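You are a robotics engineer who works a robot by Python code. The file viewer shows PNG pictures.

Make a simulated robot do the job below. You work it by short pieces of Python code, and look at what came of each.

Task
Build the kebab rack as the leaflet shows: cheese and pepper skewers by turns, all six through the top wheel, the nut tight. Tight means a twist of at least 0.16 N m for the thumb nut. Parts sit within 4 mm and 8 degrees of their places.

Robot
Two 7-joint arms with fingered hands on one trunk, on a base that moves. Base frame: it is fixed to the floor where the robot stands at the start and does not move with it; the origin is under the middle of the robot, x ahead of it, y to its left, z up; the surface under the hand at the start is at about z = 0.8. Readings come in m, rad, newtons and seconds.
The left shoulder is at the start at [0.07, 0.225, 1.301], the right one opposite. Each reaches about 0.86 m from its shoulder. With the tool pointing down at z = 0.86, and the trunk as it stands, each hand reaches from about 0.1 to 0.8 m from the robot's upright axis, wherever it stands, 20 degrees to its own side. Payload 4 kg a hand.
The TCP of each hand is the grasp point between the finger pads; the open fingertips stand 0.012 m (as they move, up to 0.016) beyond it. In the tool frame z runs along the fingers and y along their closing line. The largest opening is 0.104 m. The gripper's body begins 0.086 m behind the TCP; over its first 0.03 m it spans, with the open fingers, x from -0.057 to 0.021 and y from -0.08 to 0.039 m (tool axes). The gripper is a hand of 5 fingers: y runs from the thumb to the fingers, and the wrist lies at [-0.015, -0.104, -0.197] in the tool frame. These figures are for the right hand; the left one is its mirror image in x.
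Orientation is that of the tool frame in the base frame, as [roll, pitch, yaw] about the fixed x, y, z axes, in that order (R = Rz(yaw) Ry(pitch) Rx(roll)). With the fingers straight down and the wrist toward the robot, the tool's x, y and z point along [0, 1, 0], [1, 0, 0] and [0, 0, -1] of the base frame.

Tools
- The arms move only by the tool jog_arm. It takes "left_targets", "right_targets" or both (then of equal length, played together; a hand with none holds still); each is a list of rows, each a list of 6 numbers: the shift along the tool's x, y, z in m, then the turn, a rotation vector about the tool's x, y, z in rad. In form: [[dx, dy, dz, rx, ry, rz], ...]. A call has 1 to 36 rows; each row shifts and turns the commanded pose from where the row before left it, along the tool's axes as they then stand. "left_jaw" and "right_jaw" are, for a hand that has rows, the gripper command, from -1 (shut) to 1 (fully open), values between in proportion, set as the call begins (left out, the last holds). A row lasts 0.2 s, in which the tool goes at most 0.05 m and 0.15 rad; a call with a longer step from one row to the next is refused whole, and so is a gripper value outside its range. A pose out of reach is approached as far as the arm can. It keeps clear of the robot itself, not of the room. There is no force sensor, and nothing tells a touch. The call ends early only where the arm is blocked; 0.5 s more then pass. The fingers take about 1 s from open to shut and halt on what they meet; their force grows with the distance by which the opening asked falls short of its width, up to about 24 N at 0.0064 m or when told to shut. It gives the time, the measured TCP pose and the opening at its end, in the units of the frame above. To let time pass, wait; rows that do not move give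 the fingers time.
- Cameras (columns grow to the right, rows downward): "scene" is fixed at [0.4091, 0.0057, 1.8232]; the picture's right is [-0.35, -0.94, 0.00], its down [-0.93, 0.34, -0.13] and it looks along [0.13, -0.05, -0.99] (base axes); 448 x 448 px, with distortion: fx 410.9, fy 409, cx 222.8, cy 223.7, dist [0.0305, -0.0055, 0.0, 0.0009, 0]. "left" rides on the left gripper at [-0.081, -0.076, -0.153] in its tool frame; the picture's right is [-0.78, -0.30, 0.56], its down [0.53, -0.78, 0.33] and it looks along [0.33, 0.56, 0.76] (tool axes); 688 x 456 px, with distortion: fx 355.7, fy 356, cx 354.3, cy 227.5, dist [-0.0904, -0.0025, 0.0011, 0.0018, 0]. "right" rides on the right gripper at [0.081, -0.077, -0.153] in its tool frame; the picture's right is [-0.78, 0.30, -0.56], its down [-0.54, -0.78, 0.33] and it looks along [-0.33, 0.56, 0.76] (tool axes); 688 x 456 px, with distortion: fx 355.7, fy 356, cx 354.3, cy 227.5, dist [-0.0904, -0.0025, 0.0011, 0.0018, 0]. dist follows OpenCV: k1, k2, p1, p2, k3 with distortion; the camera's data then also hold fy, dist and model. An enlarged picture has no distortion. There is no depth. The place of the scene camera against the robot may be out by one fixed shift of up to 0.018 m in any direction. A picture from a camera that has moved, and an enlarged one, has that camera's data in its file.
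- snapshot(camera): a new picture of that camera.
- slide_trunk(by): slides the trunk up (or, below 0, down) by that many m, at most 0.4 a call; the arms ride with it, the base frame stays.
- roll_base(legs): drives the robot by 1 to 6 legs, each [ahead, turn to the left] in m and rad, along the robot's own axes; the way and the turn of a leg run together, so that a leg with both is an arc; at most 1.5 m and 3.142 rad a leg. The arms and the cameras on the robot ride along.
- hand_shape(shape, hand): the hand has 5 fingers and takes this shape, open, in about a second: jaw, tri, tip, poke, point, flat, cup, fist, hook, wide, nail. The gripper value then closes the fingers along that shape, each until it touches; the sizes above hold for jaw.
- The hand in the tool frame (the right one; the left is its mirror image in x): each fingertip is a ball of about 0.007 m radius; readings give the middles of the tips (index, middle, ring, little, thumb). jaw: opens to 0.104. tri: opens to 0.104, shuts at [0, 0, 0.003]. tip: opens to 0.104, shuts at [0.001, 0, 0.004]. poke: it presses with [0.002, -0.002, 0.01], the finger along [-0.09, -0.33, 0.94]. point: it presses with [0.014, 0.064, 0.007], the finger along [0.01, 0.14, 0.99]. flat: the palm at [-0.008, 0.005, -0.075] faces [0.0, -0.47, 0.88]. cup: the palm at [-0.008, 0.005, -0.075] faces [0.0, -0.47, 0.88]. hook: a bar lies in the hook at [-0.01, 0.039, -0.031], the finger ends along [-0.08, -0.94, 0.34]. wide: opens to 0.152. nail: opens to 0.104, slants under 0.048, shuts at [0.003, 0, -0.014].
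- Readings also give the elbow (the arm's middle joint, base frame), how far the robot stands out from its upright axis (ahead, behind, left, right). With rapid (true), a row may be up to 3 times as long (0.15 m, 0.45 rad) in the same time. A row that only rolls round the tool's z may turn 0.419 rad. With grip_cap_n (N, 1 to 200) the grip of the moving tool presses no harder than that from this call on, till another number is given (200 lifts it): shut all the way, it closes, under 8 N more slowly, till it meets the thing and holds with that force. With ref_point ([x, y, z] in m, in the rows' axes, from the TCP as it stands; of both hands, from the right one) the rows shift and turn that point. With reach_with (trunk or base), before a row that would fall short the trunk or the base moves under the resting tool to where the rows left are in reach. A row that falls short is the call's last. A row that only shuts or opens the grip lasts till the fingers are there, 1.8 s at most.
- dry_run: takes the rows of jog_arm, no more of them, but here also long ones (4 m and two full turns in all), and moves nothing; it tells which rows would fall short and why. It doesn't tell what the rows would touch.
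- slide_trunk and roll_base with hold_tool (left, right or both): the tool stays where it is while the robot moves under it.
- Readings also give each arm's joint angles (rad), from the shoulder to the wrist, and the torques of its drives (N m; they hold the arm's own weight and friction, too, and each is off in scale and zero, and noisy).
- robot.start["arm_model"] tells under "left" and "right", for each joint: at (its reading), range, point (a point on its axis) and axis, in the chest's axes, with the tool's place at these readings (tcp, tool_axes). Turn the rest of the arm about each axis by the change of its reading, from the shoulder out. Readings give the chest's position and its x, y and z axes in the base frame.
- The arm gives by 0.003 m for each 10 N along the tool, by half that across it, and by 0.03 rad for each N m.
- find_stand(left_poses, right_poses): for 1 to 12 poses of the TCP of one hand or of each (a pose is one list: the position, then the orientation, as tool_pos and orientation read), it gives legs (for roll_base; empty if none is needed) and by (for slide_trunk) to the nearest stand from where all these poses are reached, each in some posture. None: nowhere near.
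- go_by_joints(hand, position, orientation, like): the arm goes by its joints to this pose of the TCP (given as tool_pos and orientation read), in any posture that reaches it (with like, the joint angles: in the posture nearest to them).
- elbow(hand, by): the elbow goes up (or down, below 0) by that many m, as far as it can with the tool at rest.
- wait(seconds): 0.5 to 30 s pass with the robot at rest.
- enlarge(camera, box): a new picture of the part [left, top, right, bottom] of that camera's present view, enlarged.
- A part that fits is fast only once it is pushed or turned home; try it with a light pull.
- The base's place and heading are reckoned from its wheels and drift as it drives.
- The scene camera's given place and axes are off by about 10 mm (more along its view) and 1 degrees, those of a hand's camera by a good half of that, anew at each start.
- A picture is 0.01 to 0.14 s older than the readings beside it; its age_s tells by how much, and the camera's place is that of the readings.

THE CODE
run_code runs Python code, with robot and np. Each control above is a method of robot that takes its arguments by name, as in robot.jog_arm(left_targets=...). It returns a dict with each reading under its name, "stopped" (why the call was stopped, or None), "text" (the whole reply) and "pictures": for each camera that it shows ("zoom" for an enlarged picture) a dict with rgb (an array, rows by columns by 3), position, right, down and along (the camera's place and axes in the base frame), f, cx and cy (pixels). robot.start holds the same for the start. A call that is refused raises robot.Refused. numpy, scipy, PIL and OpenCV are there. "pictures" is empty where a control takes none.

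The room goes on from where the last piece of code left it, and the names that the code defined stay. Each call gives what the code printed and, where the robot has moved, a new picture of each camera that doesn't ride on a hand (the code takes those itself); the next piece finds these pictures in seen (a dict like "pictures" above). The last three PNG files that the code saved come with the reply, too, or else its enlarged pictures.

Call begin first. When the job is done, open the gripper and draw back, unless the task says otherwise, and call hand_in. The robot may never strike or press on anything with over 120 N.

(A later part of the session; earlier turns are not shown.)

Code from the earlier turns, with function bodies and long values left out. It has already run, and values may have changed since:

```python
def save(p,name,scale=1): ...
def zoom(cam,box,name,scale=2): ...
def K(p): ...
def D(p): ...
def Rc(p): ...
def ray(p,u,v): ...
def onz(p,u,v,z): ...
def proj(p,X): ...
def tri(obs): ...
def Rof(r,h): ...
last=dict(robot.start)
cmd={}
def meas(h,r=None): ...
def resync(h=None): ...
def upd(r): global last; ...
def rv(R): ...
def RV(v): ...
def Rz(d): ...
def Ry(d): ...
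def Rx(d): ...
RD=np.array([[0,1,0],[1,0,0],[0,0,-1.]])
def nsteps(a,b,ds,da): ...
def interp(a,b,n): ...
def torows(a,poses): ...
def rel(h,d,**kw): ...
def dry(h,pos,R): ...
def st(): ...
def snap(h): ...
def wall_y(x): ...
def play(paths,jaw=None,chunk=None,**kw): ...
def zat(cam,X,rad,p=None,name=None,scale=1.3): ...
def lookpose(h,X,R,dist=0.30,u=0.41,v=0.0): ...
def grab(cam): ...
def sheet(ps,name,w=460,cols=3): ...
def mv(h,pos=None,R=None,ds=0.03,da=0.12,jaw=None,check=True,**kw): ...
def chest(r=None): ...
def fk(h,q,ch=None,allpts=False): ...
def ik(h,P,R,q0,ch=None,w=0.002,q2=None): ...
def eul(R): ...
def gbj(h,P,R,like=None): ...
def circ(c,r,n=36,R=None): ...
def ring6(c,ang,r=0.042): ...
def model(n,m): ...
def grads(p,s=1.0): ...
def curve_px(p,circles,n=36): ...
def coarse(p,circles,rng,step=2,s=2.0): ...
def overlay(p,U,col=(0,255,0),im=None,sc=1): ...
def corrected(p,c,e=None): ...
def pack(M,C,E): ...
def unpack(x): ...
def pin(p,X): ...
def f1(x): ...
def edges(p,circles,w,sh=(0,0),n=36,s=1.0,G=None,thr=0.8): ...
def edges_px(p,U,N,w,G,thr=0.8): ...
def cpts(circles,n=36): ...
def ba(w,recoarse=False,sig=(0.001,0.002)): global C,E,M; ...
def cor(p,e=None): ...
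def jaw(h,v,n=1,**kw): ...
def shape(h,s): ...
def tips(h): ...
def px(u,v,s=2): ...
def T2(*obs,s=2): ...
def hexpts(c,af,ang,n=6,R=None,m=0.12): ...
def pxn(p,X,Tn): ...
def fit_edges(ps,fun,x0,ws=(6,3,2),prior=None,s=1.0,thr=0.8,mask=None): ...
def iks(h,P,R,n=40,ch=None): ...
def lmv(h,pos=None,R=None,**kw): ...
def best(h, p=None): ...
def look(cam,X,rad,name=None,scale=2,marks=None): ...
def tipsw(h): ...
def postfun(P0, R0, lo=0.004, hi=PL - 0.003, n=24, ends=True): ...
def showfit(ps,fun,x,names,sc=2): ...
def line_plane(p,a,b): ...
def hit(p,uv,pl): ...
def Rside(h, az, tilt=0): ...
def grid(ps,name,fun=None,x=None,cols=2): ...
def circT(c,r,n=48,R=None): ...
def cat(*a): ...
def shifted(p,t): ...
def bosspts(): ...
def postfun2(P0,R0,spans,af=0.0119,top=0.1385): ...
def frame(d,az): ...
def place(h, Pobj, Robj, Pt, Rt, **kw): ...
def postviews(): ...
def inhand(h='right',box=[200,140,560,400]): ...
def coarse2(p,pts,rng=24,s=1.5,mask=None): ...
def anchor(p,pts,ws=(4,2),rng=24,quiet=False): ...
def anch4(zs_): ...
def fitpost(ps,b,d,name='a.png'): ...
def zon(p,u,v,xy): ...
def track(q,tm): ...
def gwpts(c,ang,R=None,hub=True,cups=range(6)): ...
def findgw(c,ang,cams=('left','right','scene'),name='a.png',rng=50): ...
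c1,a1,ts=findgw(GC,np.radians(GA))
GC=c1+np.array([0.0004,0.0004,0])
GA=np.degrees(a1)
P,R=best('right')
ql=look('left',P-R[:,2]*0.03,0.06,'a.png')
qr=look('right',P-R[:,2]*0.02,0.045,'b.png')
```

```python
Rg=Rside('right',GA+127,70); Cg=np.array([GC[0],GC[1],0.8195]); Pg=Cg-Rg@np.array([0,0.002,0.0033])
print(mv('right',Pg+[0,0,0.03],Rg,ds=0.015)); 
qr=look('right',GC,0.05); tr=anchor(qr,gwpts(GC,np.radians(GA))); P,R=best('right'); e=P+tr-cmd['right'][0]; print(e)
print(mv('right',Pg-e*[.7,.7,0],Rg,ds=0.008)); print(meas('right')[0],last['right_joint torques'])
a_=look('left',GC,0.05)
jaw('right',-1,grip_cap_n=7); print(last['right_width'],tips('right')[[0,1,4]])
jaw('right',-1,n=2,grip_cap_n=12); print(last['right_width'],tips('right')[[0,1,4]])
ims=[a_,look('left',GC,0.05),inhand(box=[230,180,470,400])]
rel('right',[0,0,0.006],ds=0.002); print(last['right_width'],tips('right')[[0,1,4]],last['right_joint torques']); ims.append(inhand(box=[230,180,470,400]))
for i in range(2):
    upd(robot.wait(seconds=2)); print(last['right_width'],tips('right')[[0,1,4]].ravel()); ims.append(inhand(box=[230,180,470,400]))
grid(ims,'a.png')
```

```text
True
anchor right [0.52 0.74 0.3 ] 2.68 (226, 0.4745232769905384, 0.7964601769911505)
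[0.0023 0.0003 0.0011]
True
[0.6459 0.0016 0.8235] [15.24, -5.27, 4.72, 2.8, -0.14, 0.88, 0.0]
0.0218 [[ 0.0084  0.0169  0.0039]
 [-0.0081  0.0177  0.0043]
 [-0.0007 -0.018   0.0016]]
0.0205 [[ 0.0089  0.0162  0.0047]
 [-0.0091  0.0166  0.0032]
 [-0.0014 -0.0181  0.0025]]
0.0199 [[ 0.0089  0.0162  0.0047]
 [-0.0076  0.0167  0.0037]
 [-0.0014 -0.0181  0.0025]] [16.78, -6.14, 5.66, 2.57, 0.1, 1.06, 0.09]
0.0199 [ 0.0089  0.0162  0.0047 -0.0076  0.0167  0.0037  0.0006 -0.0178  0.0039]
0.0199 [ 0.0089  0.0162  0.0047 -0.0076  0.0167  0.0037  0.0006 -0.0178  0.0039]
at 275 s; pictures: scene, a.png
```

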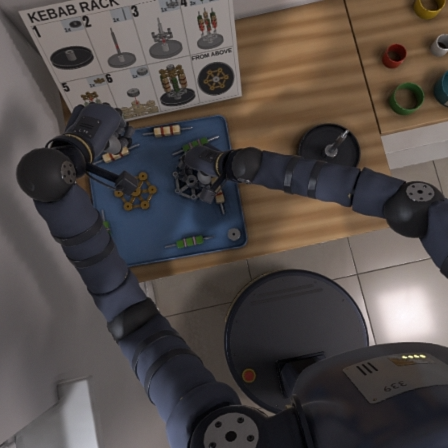

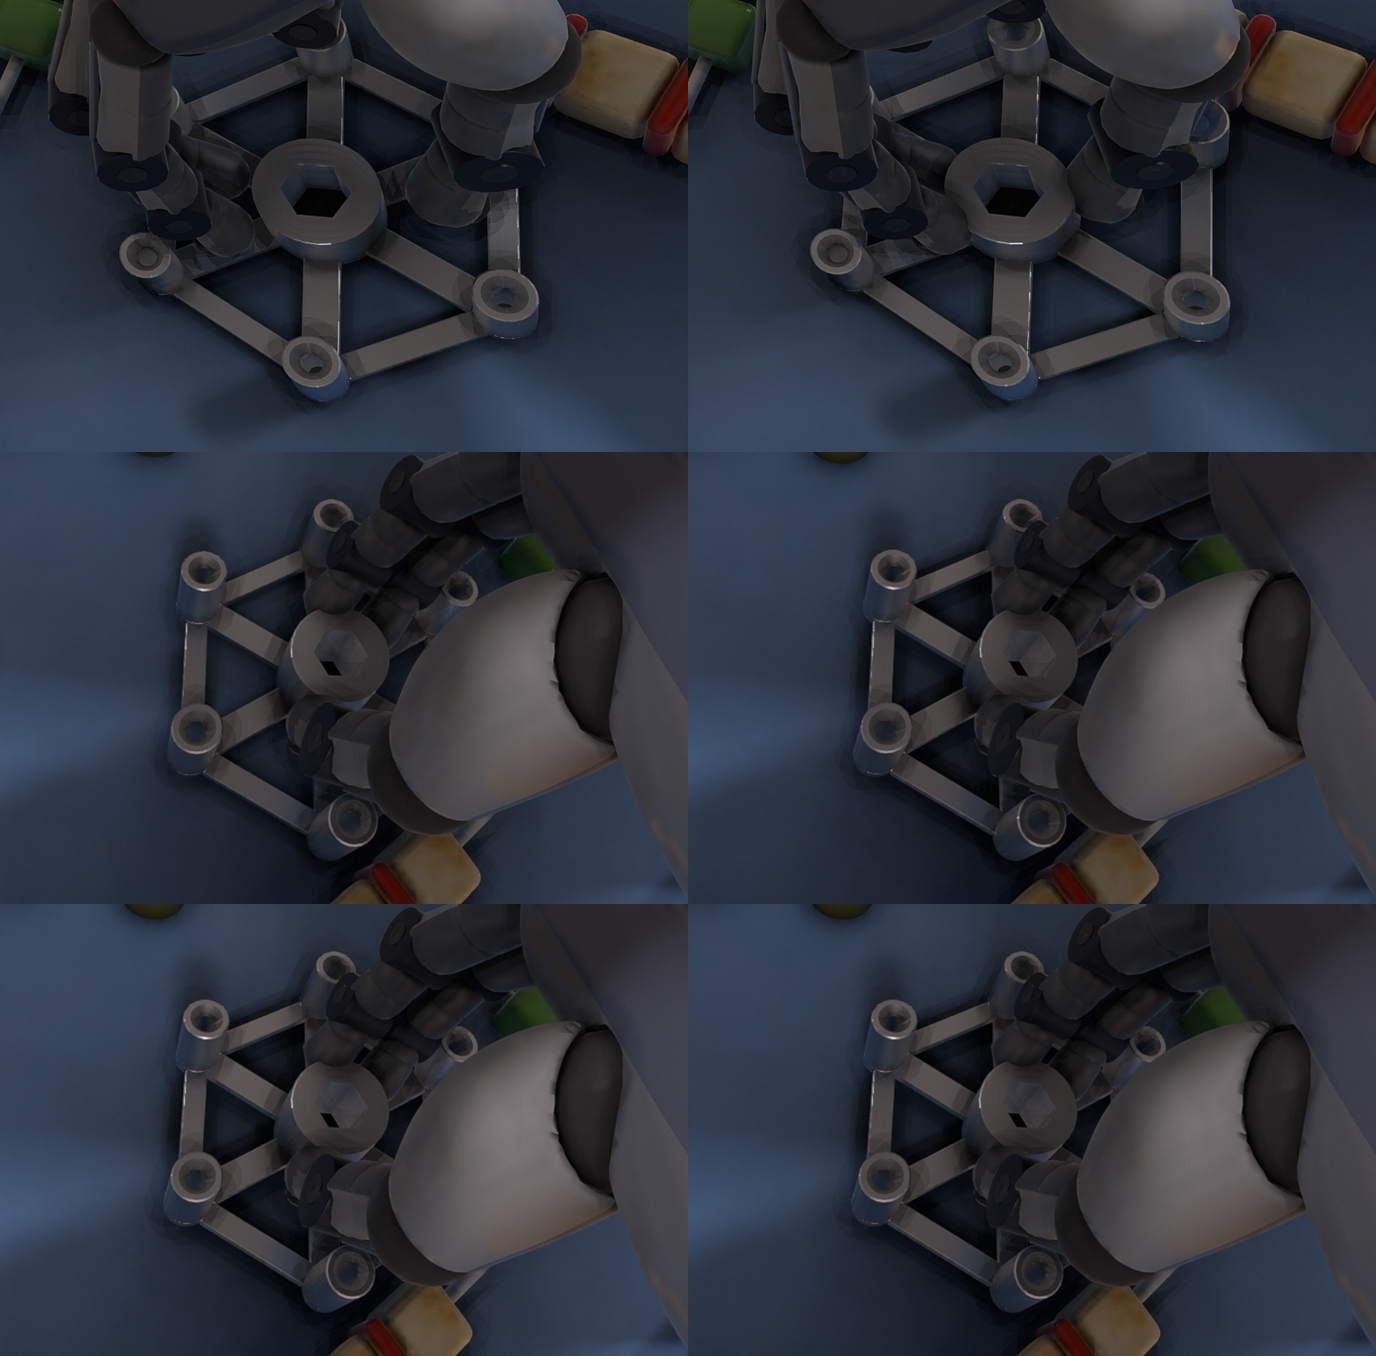

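```python
def handmask(p,h):
    # True where the own hand is not expected (coarse, in full-picture pixels)
    return None
def fit6(ps,ptsfun,P0,R0,ws=(8,5,3,2),prior=(.004,.004,.004,.08,.08,.08),mask=None,thr=0.8):
    X0,T0=ptsfun
    fun=lambda x,p:(X0@(RV(x[3:])@R0).T+P0+x[:3],T0@(RV(x[3:])@R0).T)
    x,q,_=fit_edges(ps,fun,np.zeros(6),ws=ws,prior=prior,mask=mask,thr=thr)
    return P0+x[:3],RV(x[3:])@R0,q,fun,x
def desc(P,R): return '%s tilt %s az %.1f'%(P,np.degrees(R[:2,2]).round(2),np.degrees(np.arctan2(R[1,0],R[0,0])))
rel('right',[0,0,0.05],ds=0.01); print(last['right_width'])
GWL=gwpts([0,0,0],0)
Pw=GC+[0,0,0.0555]; Rw=Rz(GA)
qr=look('right',Pw,0.05); ql=look('left',Pw,0.05)
t=anchor(qr,(GWL[0]@Rw.T+Pw,GWL[1]@Rw.T)); Pw=Pw-t
Pw,Rw,q,fun,x=fit6([qr],GWL,Pw,Rw); print(desc(Pw,Rw),q)
t=anchor(ql,fun(x,ql)); ql=shifted(ql,t)
Pw2,Rw2,q,fun,x=fit6([qr,ql],GWL,Pw,Rw,ws=(3,2)); print(desc(Pw2,Rw2),q)
grid([qr,ql],'a.png',fun,x)
def tohand(h,P,R): return cmd[h][1].T@(P-cmd[h][0]),cmd[h][1].T@R
def fromhand(h,ih): return cmd[h][0]+cmd[h][1]@ih[0],cmd[h][1]@ih[1]
ihw=tohand('right',Pw2,Rw2); print(ihw)
```

```text
0.0199
anchor right [ 0.5  -0.02  0.24] 1.61 (148, 0.5763230302028932, 0.75)
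[0.6473 0.0037 0.8838] tilt [-1.78 -1.35] az -11.1 (155, 0.7034718587941509, 0.6645161290322581)
anchor left [ 0.88  0.95 -0.05] 2.1 (183, 0.6419565494420953, 0.726775956284153)
[0.6473 0.0037 0.884 ] tilt [-1.28 -0.87] az -11.6 (366, 0.6056274085937647, 0.7377049180327869)
(array([ 0.0024,  0.0032, -0.0048]), array([[-0.5818,  0.7394,  0.3388],
       [ 0.7796,  0.6257, -0.0268],
       [-0.2318,  0.2485, -0.9405]]))
at 277 s; pictures: scene, a.png
```

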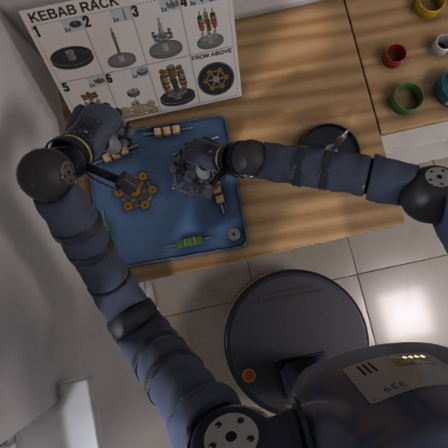

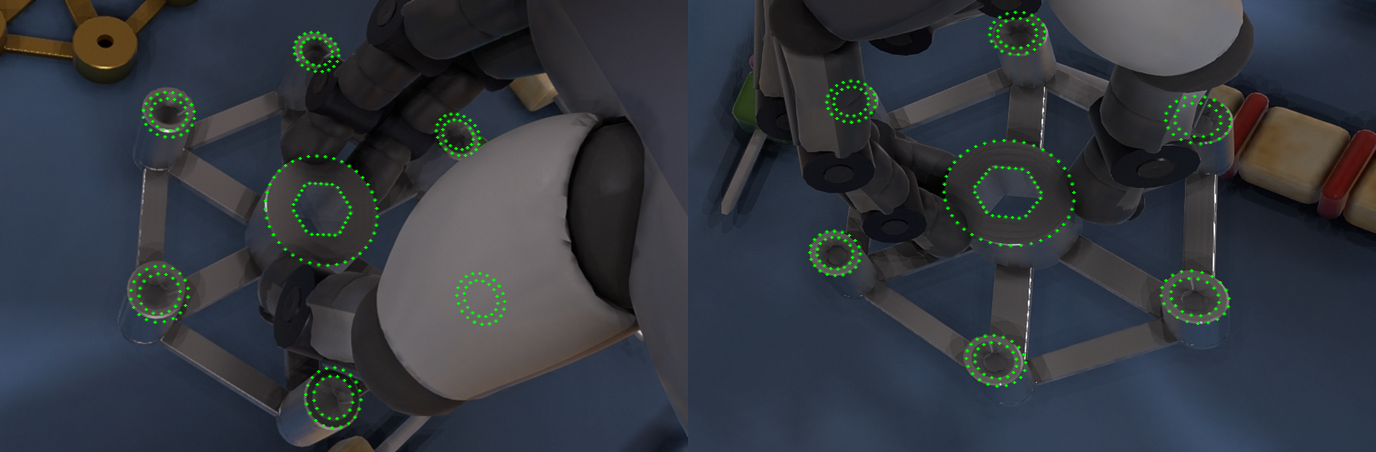

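```python
print(mv('right',[0.62,-0.08,1.035],ds=0.015))
Pw,Rw=fromhand('right',ihw); PT=np.array([0.5975,-0.3388,0.976])
print(place('right',Pw,Rw,PT+[0,0,0.04],Rz(-13.85),ds=0.015,da=0.05), last['right_width'])
X=PT+[0,0,-0.01]; R=Rz(-62)@RD@Rx(-45); P=lookpose('left',X,R,0.36); print(P)
print(lmv('left',P,R)); st()
qr=look('right',PT+[0,0,0.035],0.05); ql=look('left',PT+[0,0,0.01],0.055)
Pw,Rw=fromhand('right',ihw)
grid([qr,ql],'a.png',lambda x,p:(GWL[0]@Rw.T+Pw,0),0)
```

```text
True
True 0.0196
[ 0.5833 -0.1502  1.0424]
True
left [ 0.5839 -0.1514  1.043 ] err [ 0.585  -1.2171  0.5992] [ 0.2104  0.4357 -0.1552] w 0.0 
   q [0.03, 0.232, -0.054, 2.061, 1.234, -0.974, -0.82] elb [0.2277, 0.1301, 0.98]
right [ 0.5965 -0.3402  1.0113] err [1.7445 0.6017 0.597 ] [ 0.0171  0.0125 -0.0428] w 0.0188 
   q [1.253, 0.866, -1.475, 1.775, 1.435, -0.777, 0.405] elb [0.303, -0.652, 1.2308]
t 288.1 chest [0.0858, -0.1515, 1.3006] [0.0882, -0.1522, -0.152] [0.601, 0.27, 0.359, 0.533]
at 288 s; pictures: scene, a.png
```

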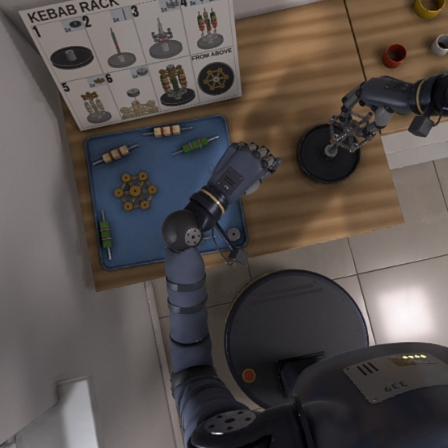

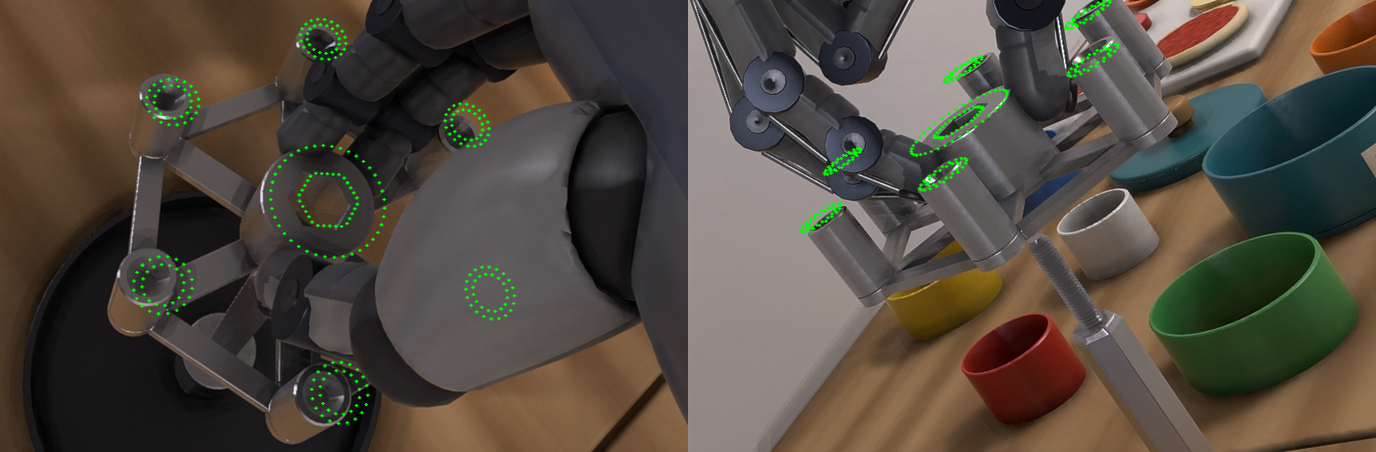

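```python
def gwfull():
    L=[gwpts([0,0,0],0,cups=range(6))]
    return cat(*L)
def cyl_sil(c,r,z0,z1,camloc,n=6):
    v=camloc[:2]-c[:2]; dd=np.linalg.norm(v); a=np.arctan2(v[1],v[0]); X=[]
    for s_ in (-1,1):
        t=a+s_*np.arccos(min(1,r/dd))
        for z_ in np.linspace(z0,z1,n): X.append([c[0]+r*np.cos(t),c[1]+r*np.sin(t),z_])
    return np.array(X),np.tile([0,0,1.],(len(X),1))
def fitgw(ps,P0,R0,ws=(14,10,6,4,3,2),free=True):
    cache={}
    def loc(p):
        if id(p) not in cache:
            cl=R0.T@(p['position']-P0); L=[GWL]
            for c in ring6([0,0,0],0): L.append(cyl_sil(c,0.006,-0.019,-0.002,cl))
            cache[id(p)]=cat(*L)
        return cache[id(p)]
    def fun(x,p):
        X,T_=loc(p); R=RV(x[3:6])@R0; P=P0+x[:3]
        if free and p is not ps[0]: P=P+x[6:9]
        return X@R.T+P,T_@R.T
    x,q,_=fit_edges(ps,fun,np.zeros(9),ws=ws,prior=[.004]*3+[.08]*3+[.0007]*3)
    return P0+x[:3]+x[6:9]/2,RV(x[3:6])@R0,q,fun,x
t=anchor(qr,(GWL[0]@Rw.T+Pw,GWL[1]@Rw.T),ws=(8,4))
Pw,Rw,q,fun,x=fitgw([qr,ql],Pw-t,Rw); Pw,Rw,q,fun,x=fitgw([qr,ql],Pw,Rw,ws=(6,4,3,2)); print(desc(Pw,Rw),q,x[6:])
grid([qr,ql],'a.png',fun,x)
print(zon(ql,1036-688,241,PT))
```

```text
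anchor right [ 1.84 -1.5   0.75] 1.53 (192, 0.9559778357161348, 0.5208333333333334)
[ 0.5952 -0.3374  1.0166] tilt [ 3.17 -0.1 ] az -16.3 (520, 0.4397093268025234, 0.85) [ 0.0001  0.0002 -0.0003]
[ 0.5982 -0.3384  0.9765]
at 288 s; pictures: a.png
```

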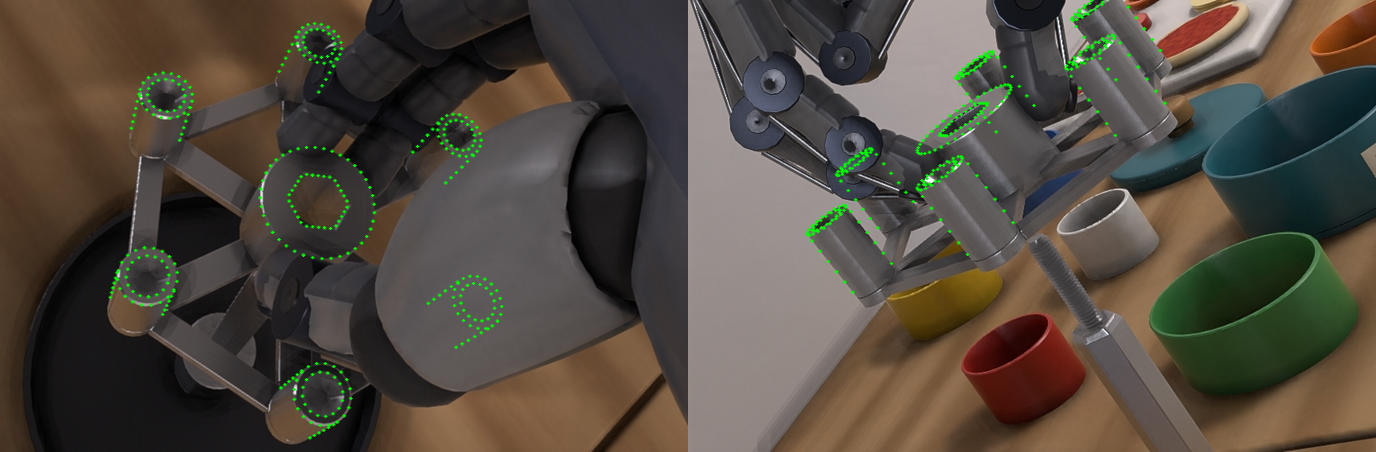

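```python
PT=np.array([0.5978,-0.3386,0.9763])
print(place('right',Pw,Rw,PT+[0,0,0.034],Rz(-13.85),ds=0.005,da=0.02))
rel('right',[0,0,-0.0335],ds=0.005); print(last['right_width'],last['right_joint torques'])
Pw,Rw=PT+[0,0,0.0005],Rz(-13.85)
qr=look('right',Pw,0.05); ql=look('left',Pw+[0,0,-0.02],0.05)
t=anchor(qr,(GWL[0]@Rw.T+Pw,GWL[1]@Rw.T),ws=(8,4))
Pw,Rw,q,fun,x=fitgw([qr,ql],Pw-t,Rw); Pw,Rw,q,fun,x=fitgw([qr,ql],Pw,Rw,ws=(6,4,3,2)); print(desc(Pw,Rw),q,x[6:])
grid([qr,ql],'a.png',fun,x)
zr=look('right',Pw,0.015,'b.png',1.5); zl=look('left',Pw+[0,0,-0.018],0.028,'c.png',1.5)
```

```text
True
0.0188 [14.68, 2.28, 8.73, 2.04, 0.24, 1.05, 0.01]
anchor right [-0.44  1.87  0.  ] 2.33 (227, 0.7905431161795291, 0.5991189427312775)
[ 0.5983 -0.3399  0.9763] tilt [ 0.4  -0.21] az -14.0 (532, 0.36340594929770187, 0.8646616541353384) [-0.0006  0.001   0.0008]
at 291 s; pictures: scene, a.png, b.png, c.png
```

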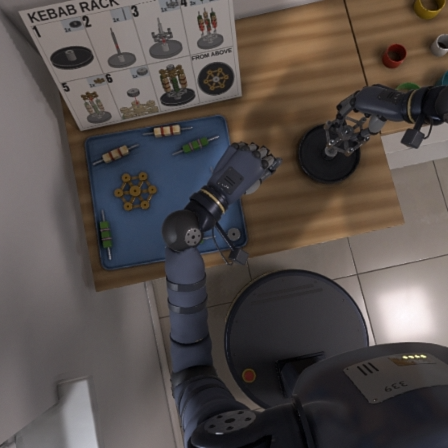

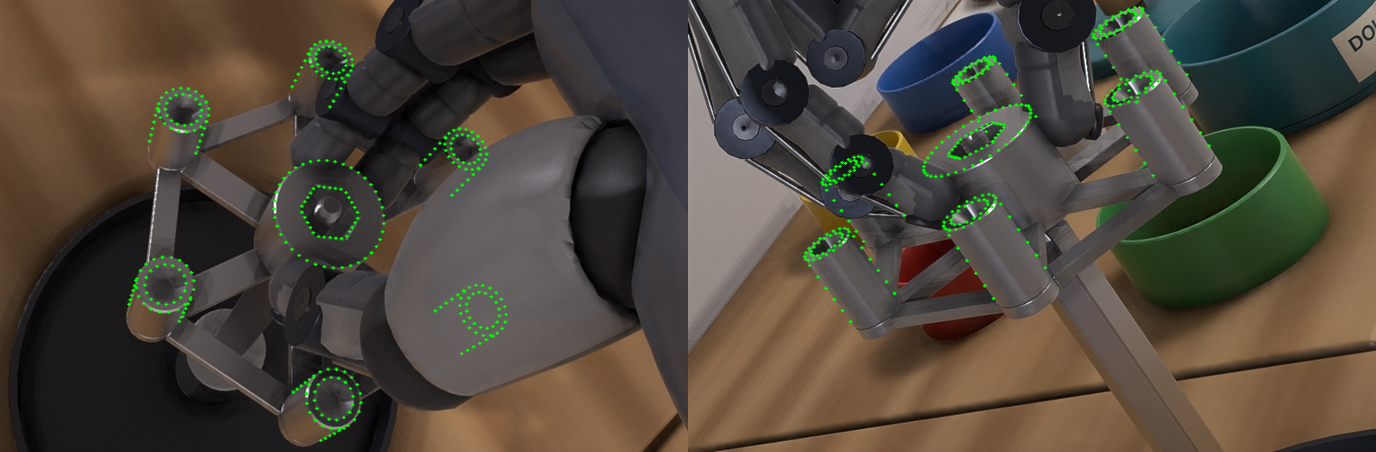

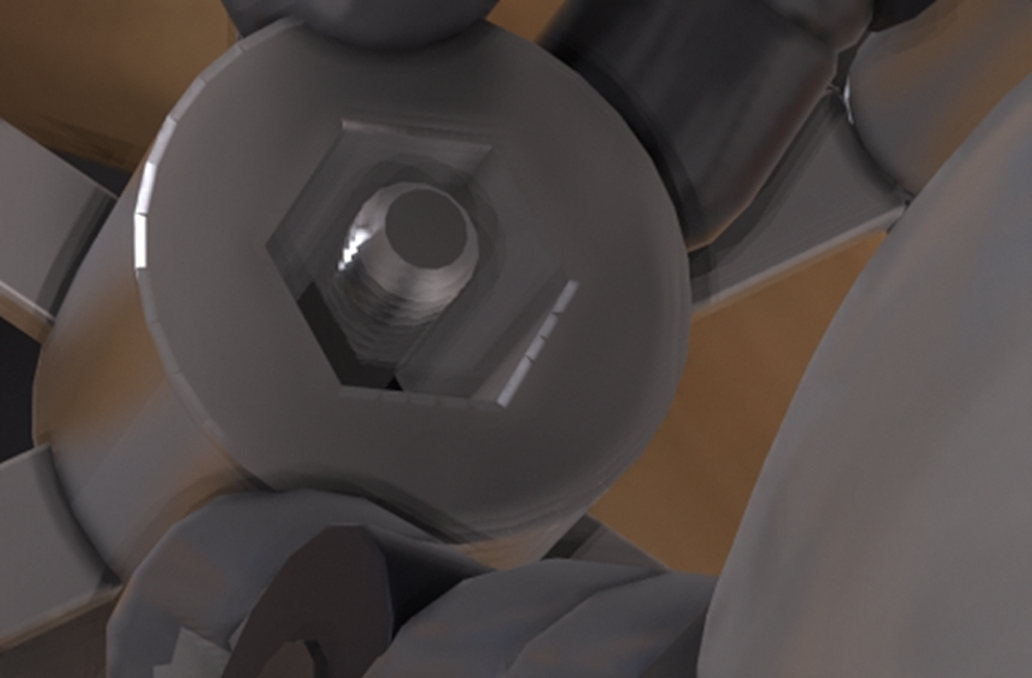

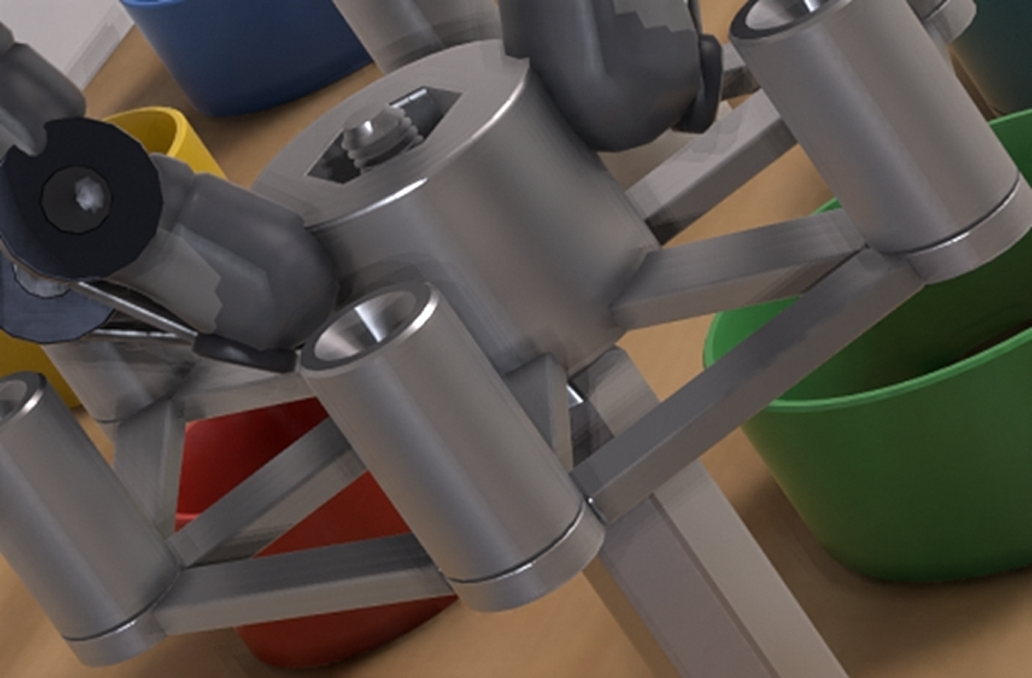

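```python
s_=T2((zr,425,229),(zl,362,115),s=1.5)[0]; h_=T2((zr,421,266),(zl,384,133),s=1.5)[0]; dlt=s_-h_; print(dlt*1000)
cb=dlt[:2]+np.array([0.007,-0.0037])*0.022; print(cb)
rel('right',[cb[0],cb[1],0]); 
t0=last['right_joint torques']; print(t0)
for i in range(3):
    rel('right',[0,0,-0.003],ds=0.0015); print(meas('right')[0]-cmd['right'][0],last['right_joint torques'],last['right_width'])
zr=look('right',Pw,0.03); zl=look('left',Pw+[0,0,-0.022],0.04); grid([zr,zl],'a.png')
```

```text
[0.148  0.9211 2.6528]
[0.0003 0.0008]
[15.07, 2.0, 8.92, 2.02, 0.03, 0.98, 0.08]
[0.0003 0.     0.0004] [14.25, 1.76, 8.77, 1.86, 0.23, 1.13, -0.01] 0.0188
[ 0.0022 -0.0001  0.0004] [14.53, 1.97, 8.41, 2.21, 0.14, 1.26, 0.07] 0.0187
[0.0022 0.0005 0.001 ] [14.54, 2.01, 8.94, 2.39, 0.16, 1.16, 0.01] 0.0187
at 294 s; pictures: scene, a.png
```

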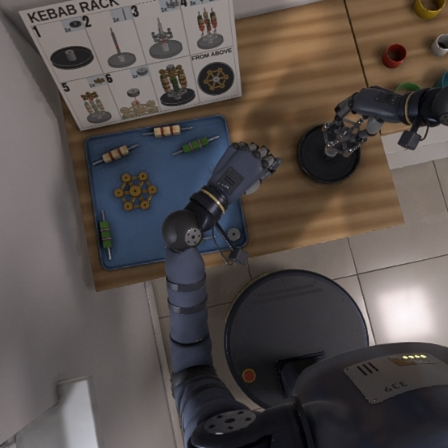

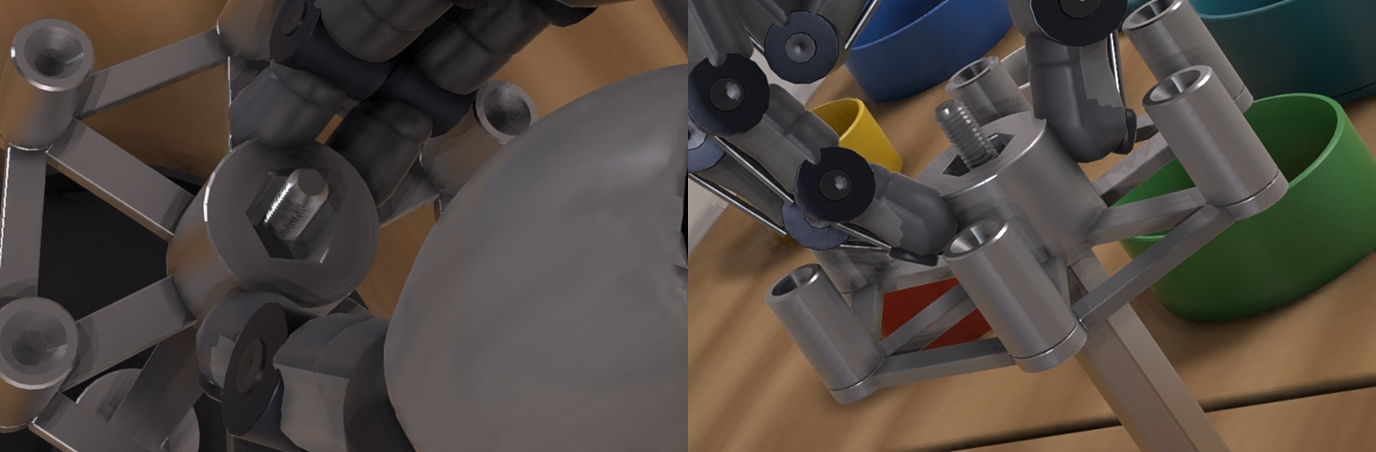

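```python
for i in range(5):
    rel('right',[0.0001,-0.0001,-0.014],ds=0.004); print(meas('right')[0],meas('right')[0]-cmd['right'][0],last['right_joint torques'],last['right_width'])
    if last['right_joint torques'][0]<10.5: break
look('left',[0.598,-0.339,0.92],0.09,'a.png'); look('right',[0.598,-0.339,0.92],0.07,'b.png',1.5)
```

```text
[ 0.5989 -0.3402  0.9484] [0.0007 0.001  0.0006] [13.95, 1.95, 8.68, 2.31, 0.25, 1.12, 0.0] 0.0187
[ 0.6001 -0.3406  0.9348] [0.0018 0.0007 0.001 ] [14.35, 2.54, 8.04, 2.89, 0.17, 1.07, 0.14] 0.0192
[ 0.5996 -0.3413  0.9211] [0.0012 0.0001 0.0013] [14.41, 2.61, 7.87, 2.07, 0.11, 1.08, 0.1] 0.0192
[ 0.6004 -0.3407  0.9074] [0.0019 0.0008 0.0016] [14.64, 2.46, 8.4, 3.15, 0.07, 1.03, 0.18] 0.0192
[ 0.6006 -0.3424  0.8925] [ 0.002  -0.0008  0.0007] [14.62, 1.99, 8.4, 2.39, 0.15, 1.18, 0.1] 0.0192
at 300 s; pictures: scene, a.png, b.png
```

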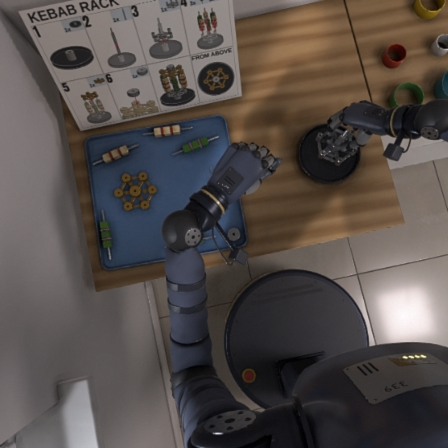

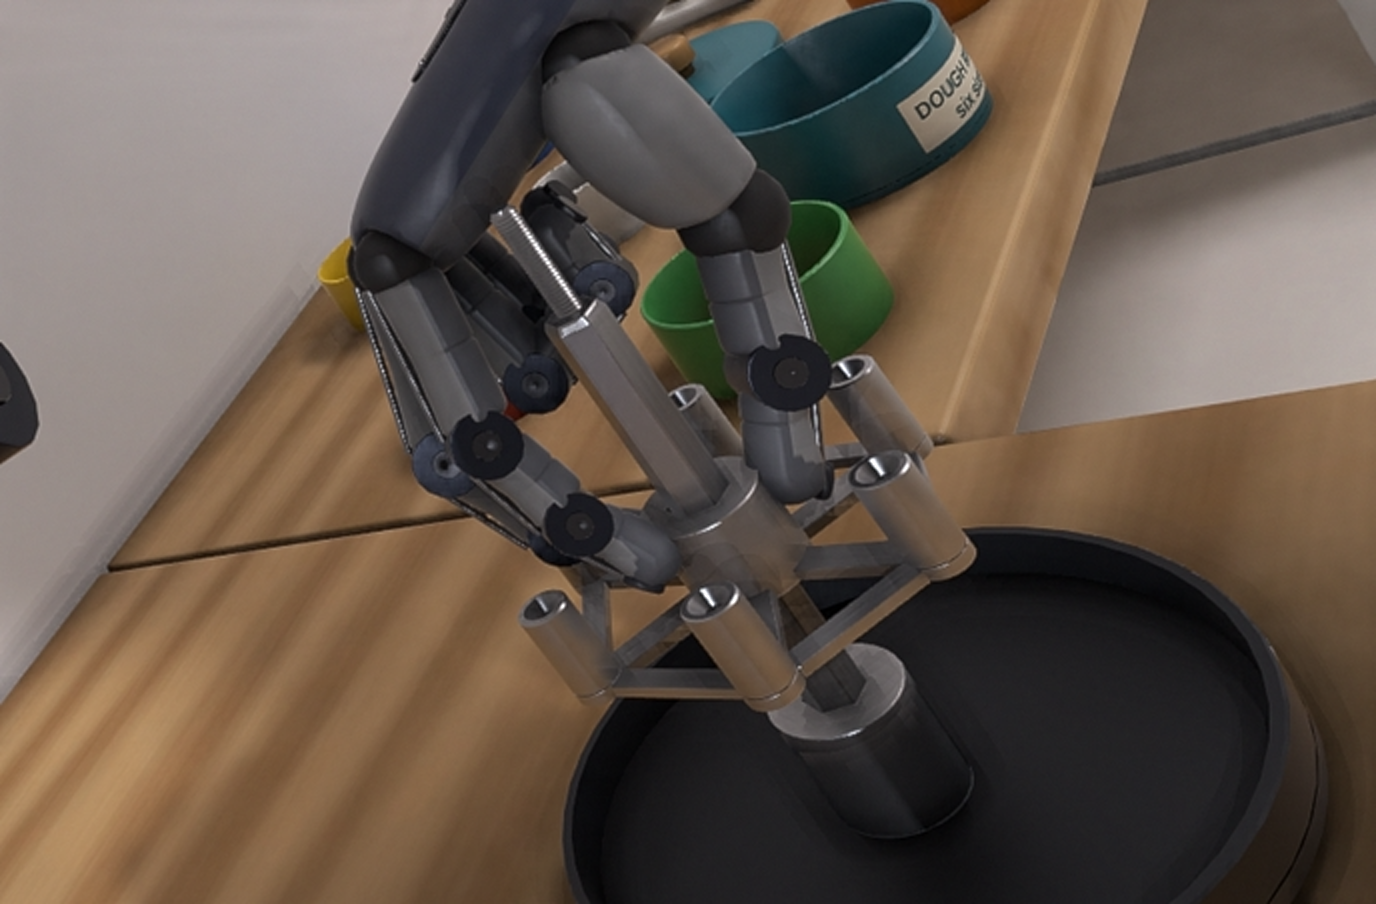

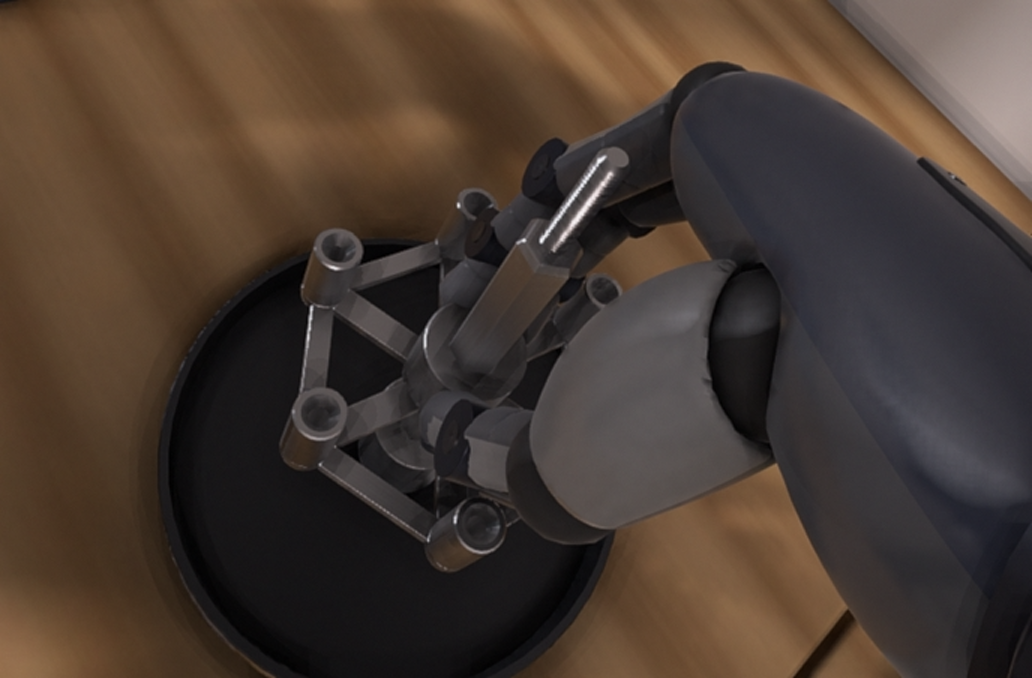

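```python
for dz in (0.012,0.012,0.005,0.003,0.003,0.003,0.002):
    rel('right',[0,0,-dz],ds=0.003); print(meas('right')[0],meas('right')[0]-cmd['right'][0],last['right_joint torques'],last['right_width'])
    if last['right_joint torques'][0]<11: break
look('left',[0.598,-0.339,0.90],0.09,'a.png')
```

```text
[ 0.5985 -0.3409  0.8813] [-0.0001  0.0007  0.0015] [13.92, 2.31, 7.87, 3.37, 0.15, 1.09, 0.12] 0.0192
[ 0.5982 -0.3411  0.8698] [-0.0004  0.0005  0.002 ] [14.67, 2.28, 7.74, 3.2, 0.19, 1.08, 0.07] 0.0196
[ 0.5991 -0.3421  0.8642] [ 0.0005 -0.0005  0.0014] [14.29, 1.91, 8.0, 2.55, 0.27, 1.17, 0.02] 0.0196
[ 0.5991 -0.3415  0.8626] [0.0005 0.0001 0.0028] [14.09, 2.78, 7.45, 3.15, 0.26, 0.83, 0.09] 0.0196
[ 0.5988 -0.3391  0.859 ] [0.0002 0.0025 0.0022] [13.1, 1.89, 6.81, 3.17, 0.39, 0.76, 0.12] 0.0196
[ 0.5984 -0.3401  0.8575] [-0.0002  0.0015  0.0037] [11.37, 1.49, 5.71, 2.73, 0.19, 0.44, 0.12] 0.0197
right off by [-0.0002  0.0016  0.0066] [-0.0008 -0.0044 -0.0017]
time_s: 305.0
left_tool_pos: [0.5831, -0.1524, 1.0432]
left_orientation: [2.363, 0.004, 0.485]
left_width: 0.0
left_shape: fist
left_fingertips: [[-0.0056, -0.006, -0.0583], [0.0098, -0.0068, -0.0575], [0.0255, -0.0098, -0.0617], [0.0373, -0.0106, -0.0671], [-0.0196, 0.0176, -0.0185]]
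left_joint angles: [0.031, 0.232, -0.054, 2.065, 1.232, -0.976, -0.817]
left_joint torques: [7.3, 1.19, 2.0, 6.91,
[ 0.5984 -0.34    0.8584] [0. 0. 0.] [10.11, 1.62, 4.78, 2.23, 0.2, 0.15, 0.01] 0.0197
at 305 s; pictures: scene, a.png
```

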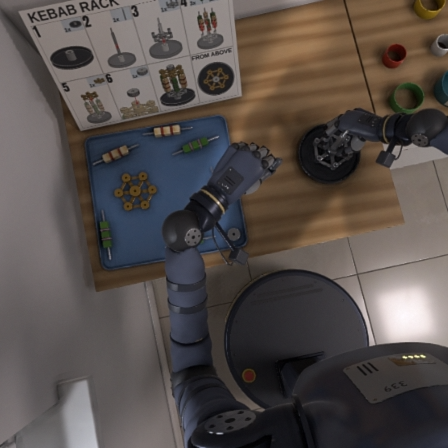

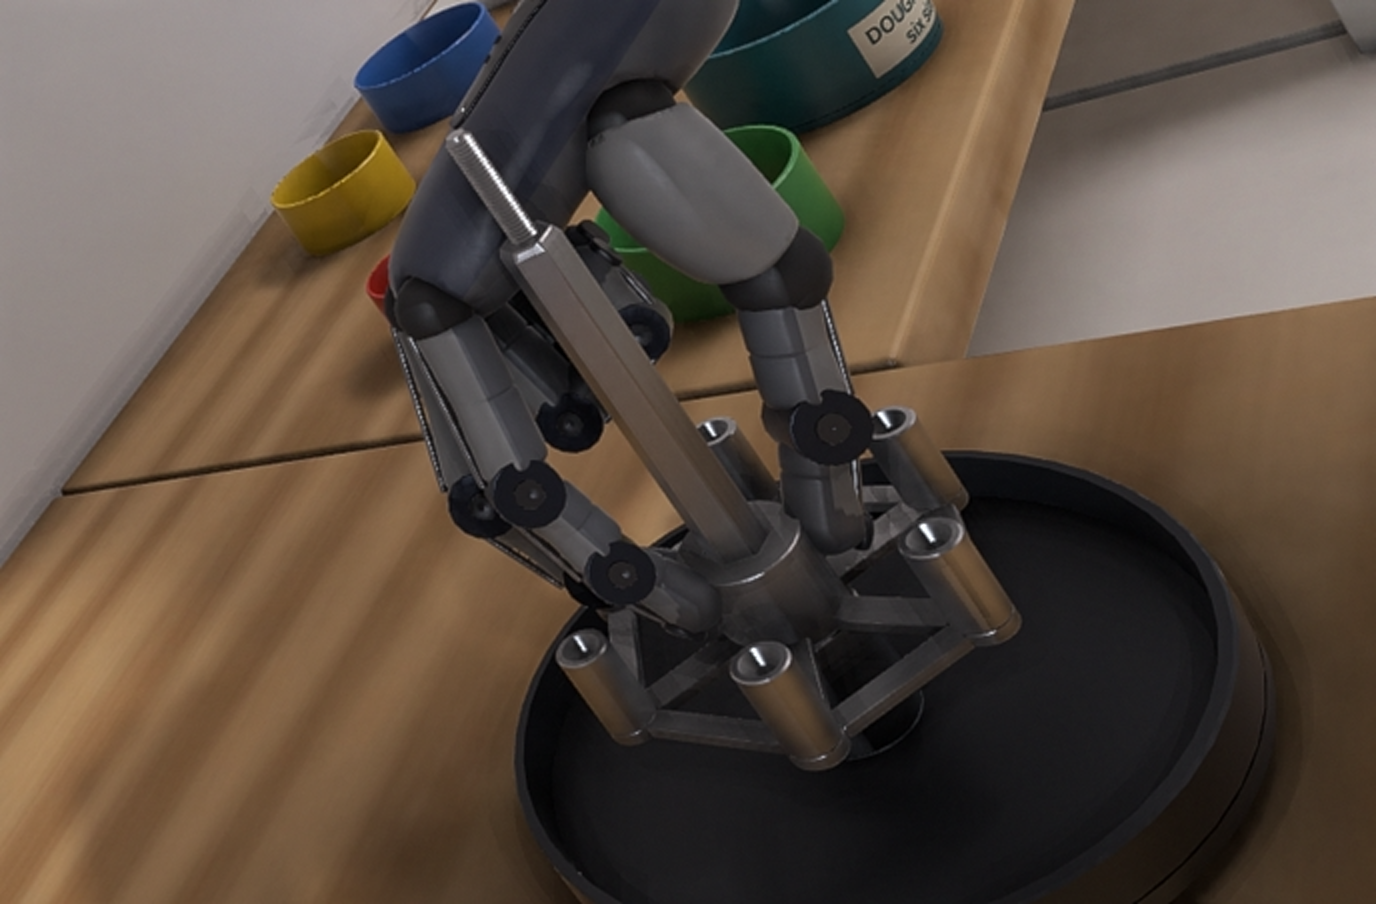

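```python
cmd['right']=(meas('right')[0]-np.array([-0.0002,0.0016,0.0066]),RV([0.0008,0.0044,0.0017])@meas('right')[1])
def _play(paths,jaw=None,**kw):
    a={}
    for h,ps in paths.items():
        a[h+'_targets']=torows(cmd[h],ps)
        if jaw and h in jaw: a[h+'_jaw']=float(jaw[h])
    r=upd(robot.jog_arm(**a,**kw))
    bad=bool(r.get('stopped')) or 'short' in r['text']
    for h,ps in paths.items():
        cmd[h]=ps[-1]; m=meas(h); e=m[0]-cmd[h][0]; ea=rv(m[1]@cmd[h][1].T)
        if bad or np.linalg.norm(e)>0.012 or np.linalg.norm(ea)>0.07:
            print(h,'off by',e,ea); print(r['text'][-300:])
            if bad: resync(h)
            bad=True
    return not bad
rel('right',[0,0,0.007],ds=0.004)
jaw('right',-0.38,grip_cap_n=200); print(last['right_width'])
rel('right',[0,0,0.025],ds=0.008)
print(mv('right',cmd['right'][0]+np.array([0.02,-0.07,0.04]),ds=0.015))
X=np.array([0.598,-0.339,0.88]); R=Rz(45)@RD@Rx(-25); P=lookpose('right',X,R,0.34); print(P)
print(mv('right',P,R)); st()
WC=np.array([0.5985,-0.3394,0.864]); WA=np.radians(-13.85)
ps=[look('right',WC,0.05),look('left',WC,0.05),look('scene',WC,0.09)]
ts=[anchor(p,gwpts(WC,WA)) for p in ps]
Pw,Rw,q,fun,x=fitgw([shifted(p,t) for p,t in zip(ps,ts)],WC,Rz(-13.85),ws=(5,3,2),free=False); print(desc(Pw,Rw),q)
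grid([shifted(p,t) for p,t in zip(ps,ts)],'a.png',fun,x)
```

```text
0.0328
True
[ 0.566  -0.4789  0.9978]
True
left [ 0.5833 -0.1511  1.0426] err [-0.015  -0.9171  0.1992] [ 0.2874  0.4122 -0.0406] w 0.0 
   q [0.03, 0.23, -0.054, 2.061, 1.234, -0.974, -0.82] elb [0.2245, 0.1295, 0.9811]
right [ 0.5663 -0.4763  1.0002] err [0.3223 2.6298 2.3564] [ 0.0507 -0.3752 -0.1251] w 0.033 
   q [0.716, 1.244, -1.059, 1.787, 2.208, -0.454, -1.107] elb [0.1654, -0.7022, 1.2156]
t 311.8 chest [0.0861, -0.1517, 1.3011] [0.0882, -0.1522, -0.152] [0.568, 0.27, 0.359, 0.603]
anchor right [ 0.7  -0.56  0.12] 2.57 (217, 0.5010810938716995, 0.8248847926267281)
anchor left [-0.45 -1.74  1.94] 3.06 (247, 0.4487826028499646, 0.8582995951417004)
anchor scene [ 0.48 -0.32  0.21] 3.45 (264, 0.2892088876696219, 0.9659090909090909)
[ 0.5985 -0.3394  0.864 ] tilt [-0.07  0.04] az -13.8 (911, 0.3795029769258193, 0.8913282107574094)
at 312 s; pictures: scene, a.png
```

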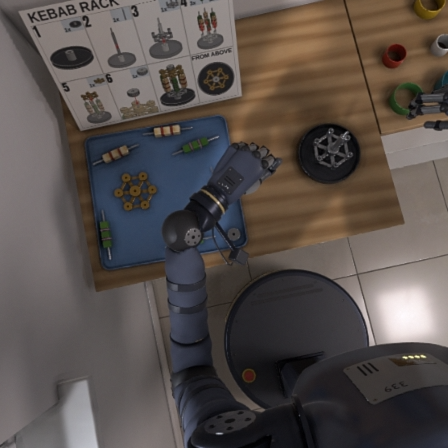

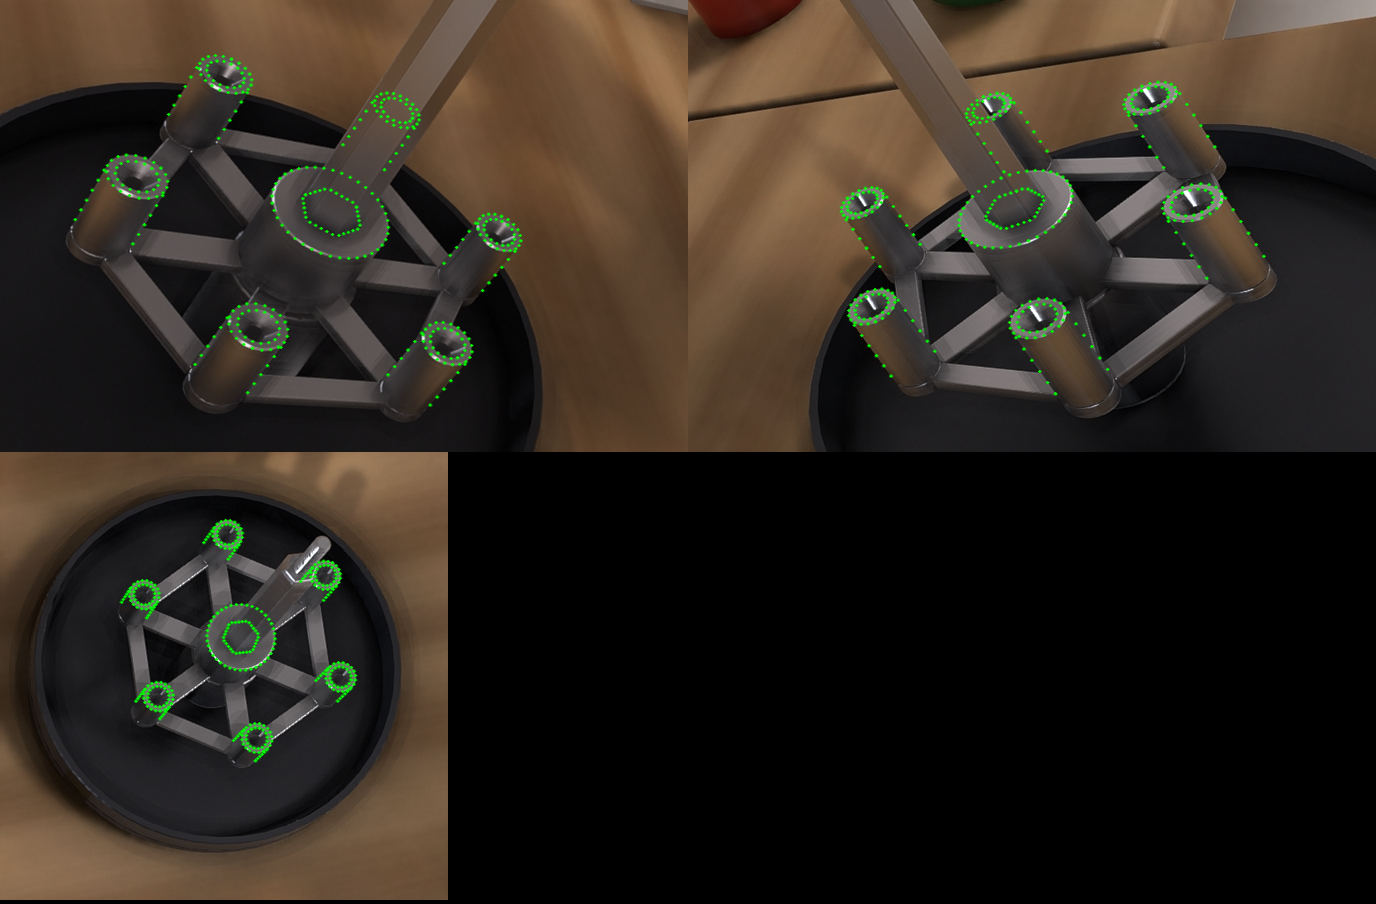

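```python
print(lmv('left',[0.64,-0.10,1.03],Rz(10)@RD@Rx(-25)))
p=snap('left'); save(p,'a.png',1.5)
look('left',[0.88,-0.10,0.87],0.075,'b.png')
def sceneshot(box,name=None):
    z=robot.enlarge(camera='scene',box=box)['pictures']['zoom']; z['cam']='scene'; q=cor(z)
    if name: save(q,name,2)
    return q
st()
```

```text
True
left [ 0.6396 -0.1029  1.0315] err [-0.4 -2.9  1.5] [ 0.1619  0.0716 -0.0188] w 0.0 
   q [0.166, -0.068, -0.422, 2.101, -0.653, -1.388, 0.555] elb [0.2549, 0.0185, 0.9791]
right [ 0.566  -0.4765  1.    ] err [0.0223 2.4298 2.1564] [ 0.1309 -0.3756 -0.3544] w 0.033 
   q [0.717, 1.244, -1.061, 1.787, 2.206, -0.454, -1.105] elb [0.1654, -0.7022, 1.2156]
t 315.5 chest [0.0854, -0.152, 1.3017] [0.0882, -0.1522, -0.152] [0.568, 0.27, 0.308, 0.604]
at 315 s; pictures: scene, a.png, b.png
```

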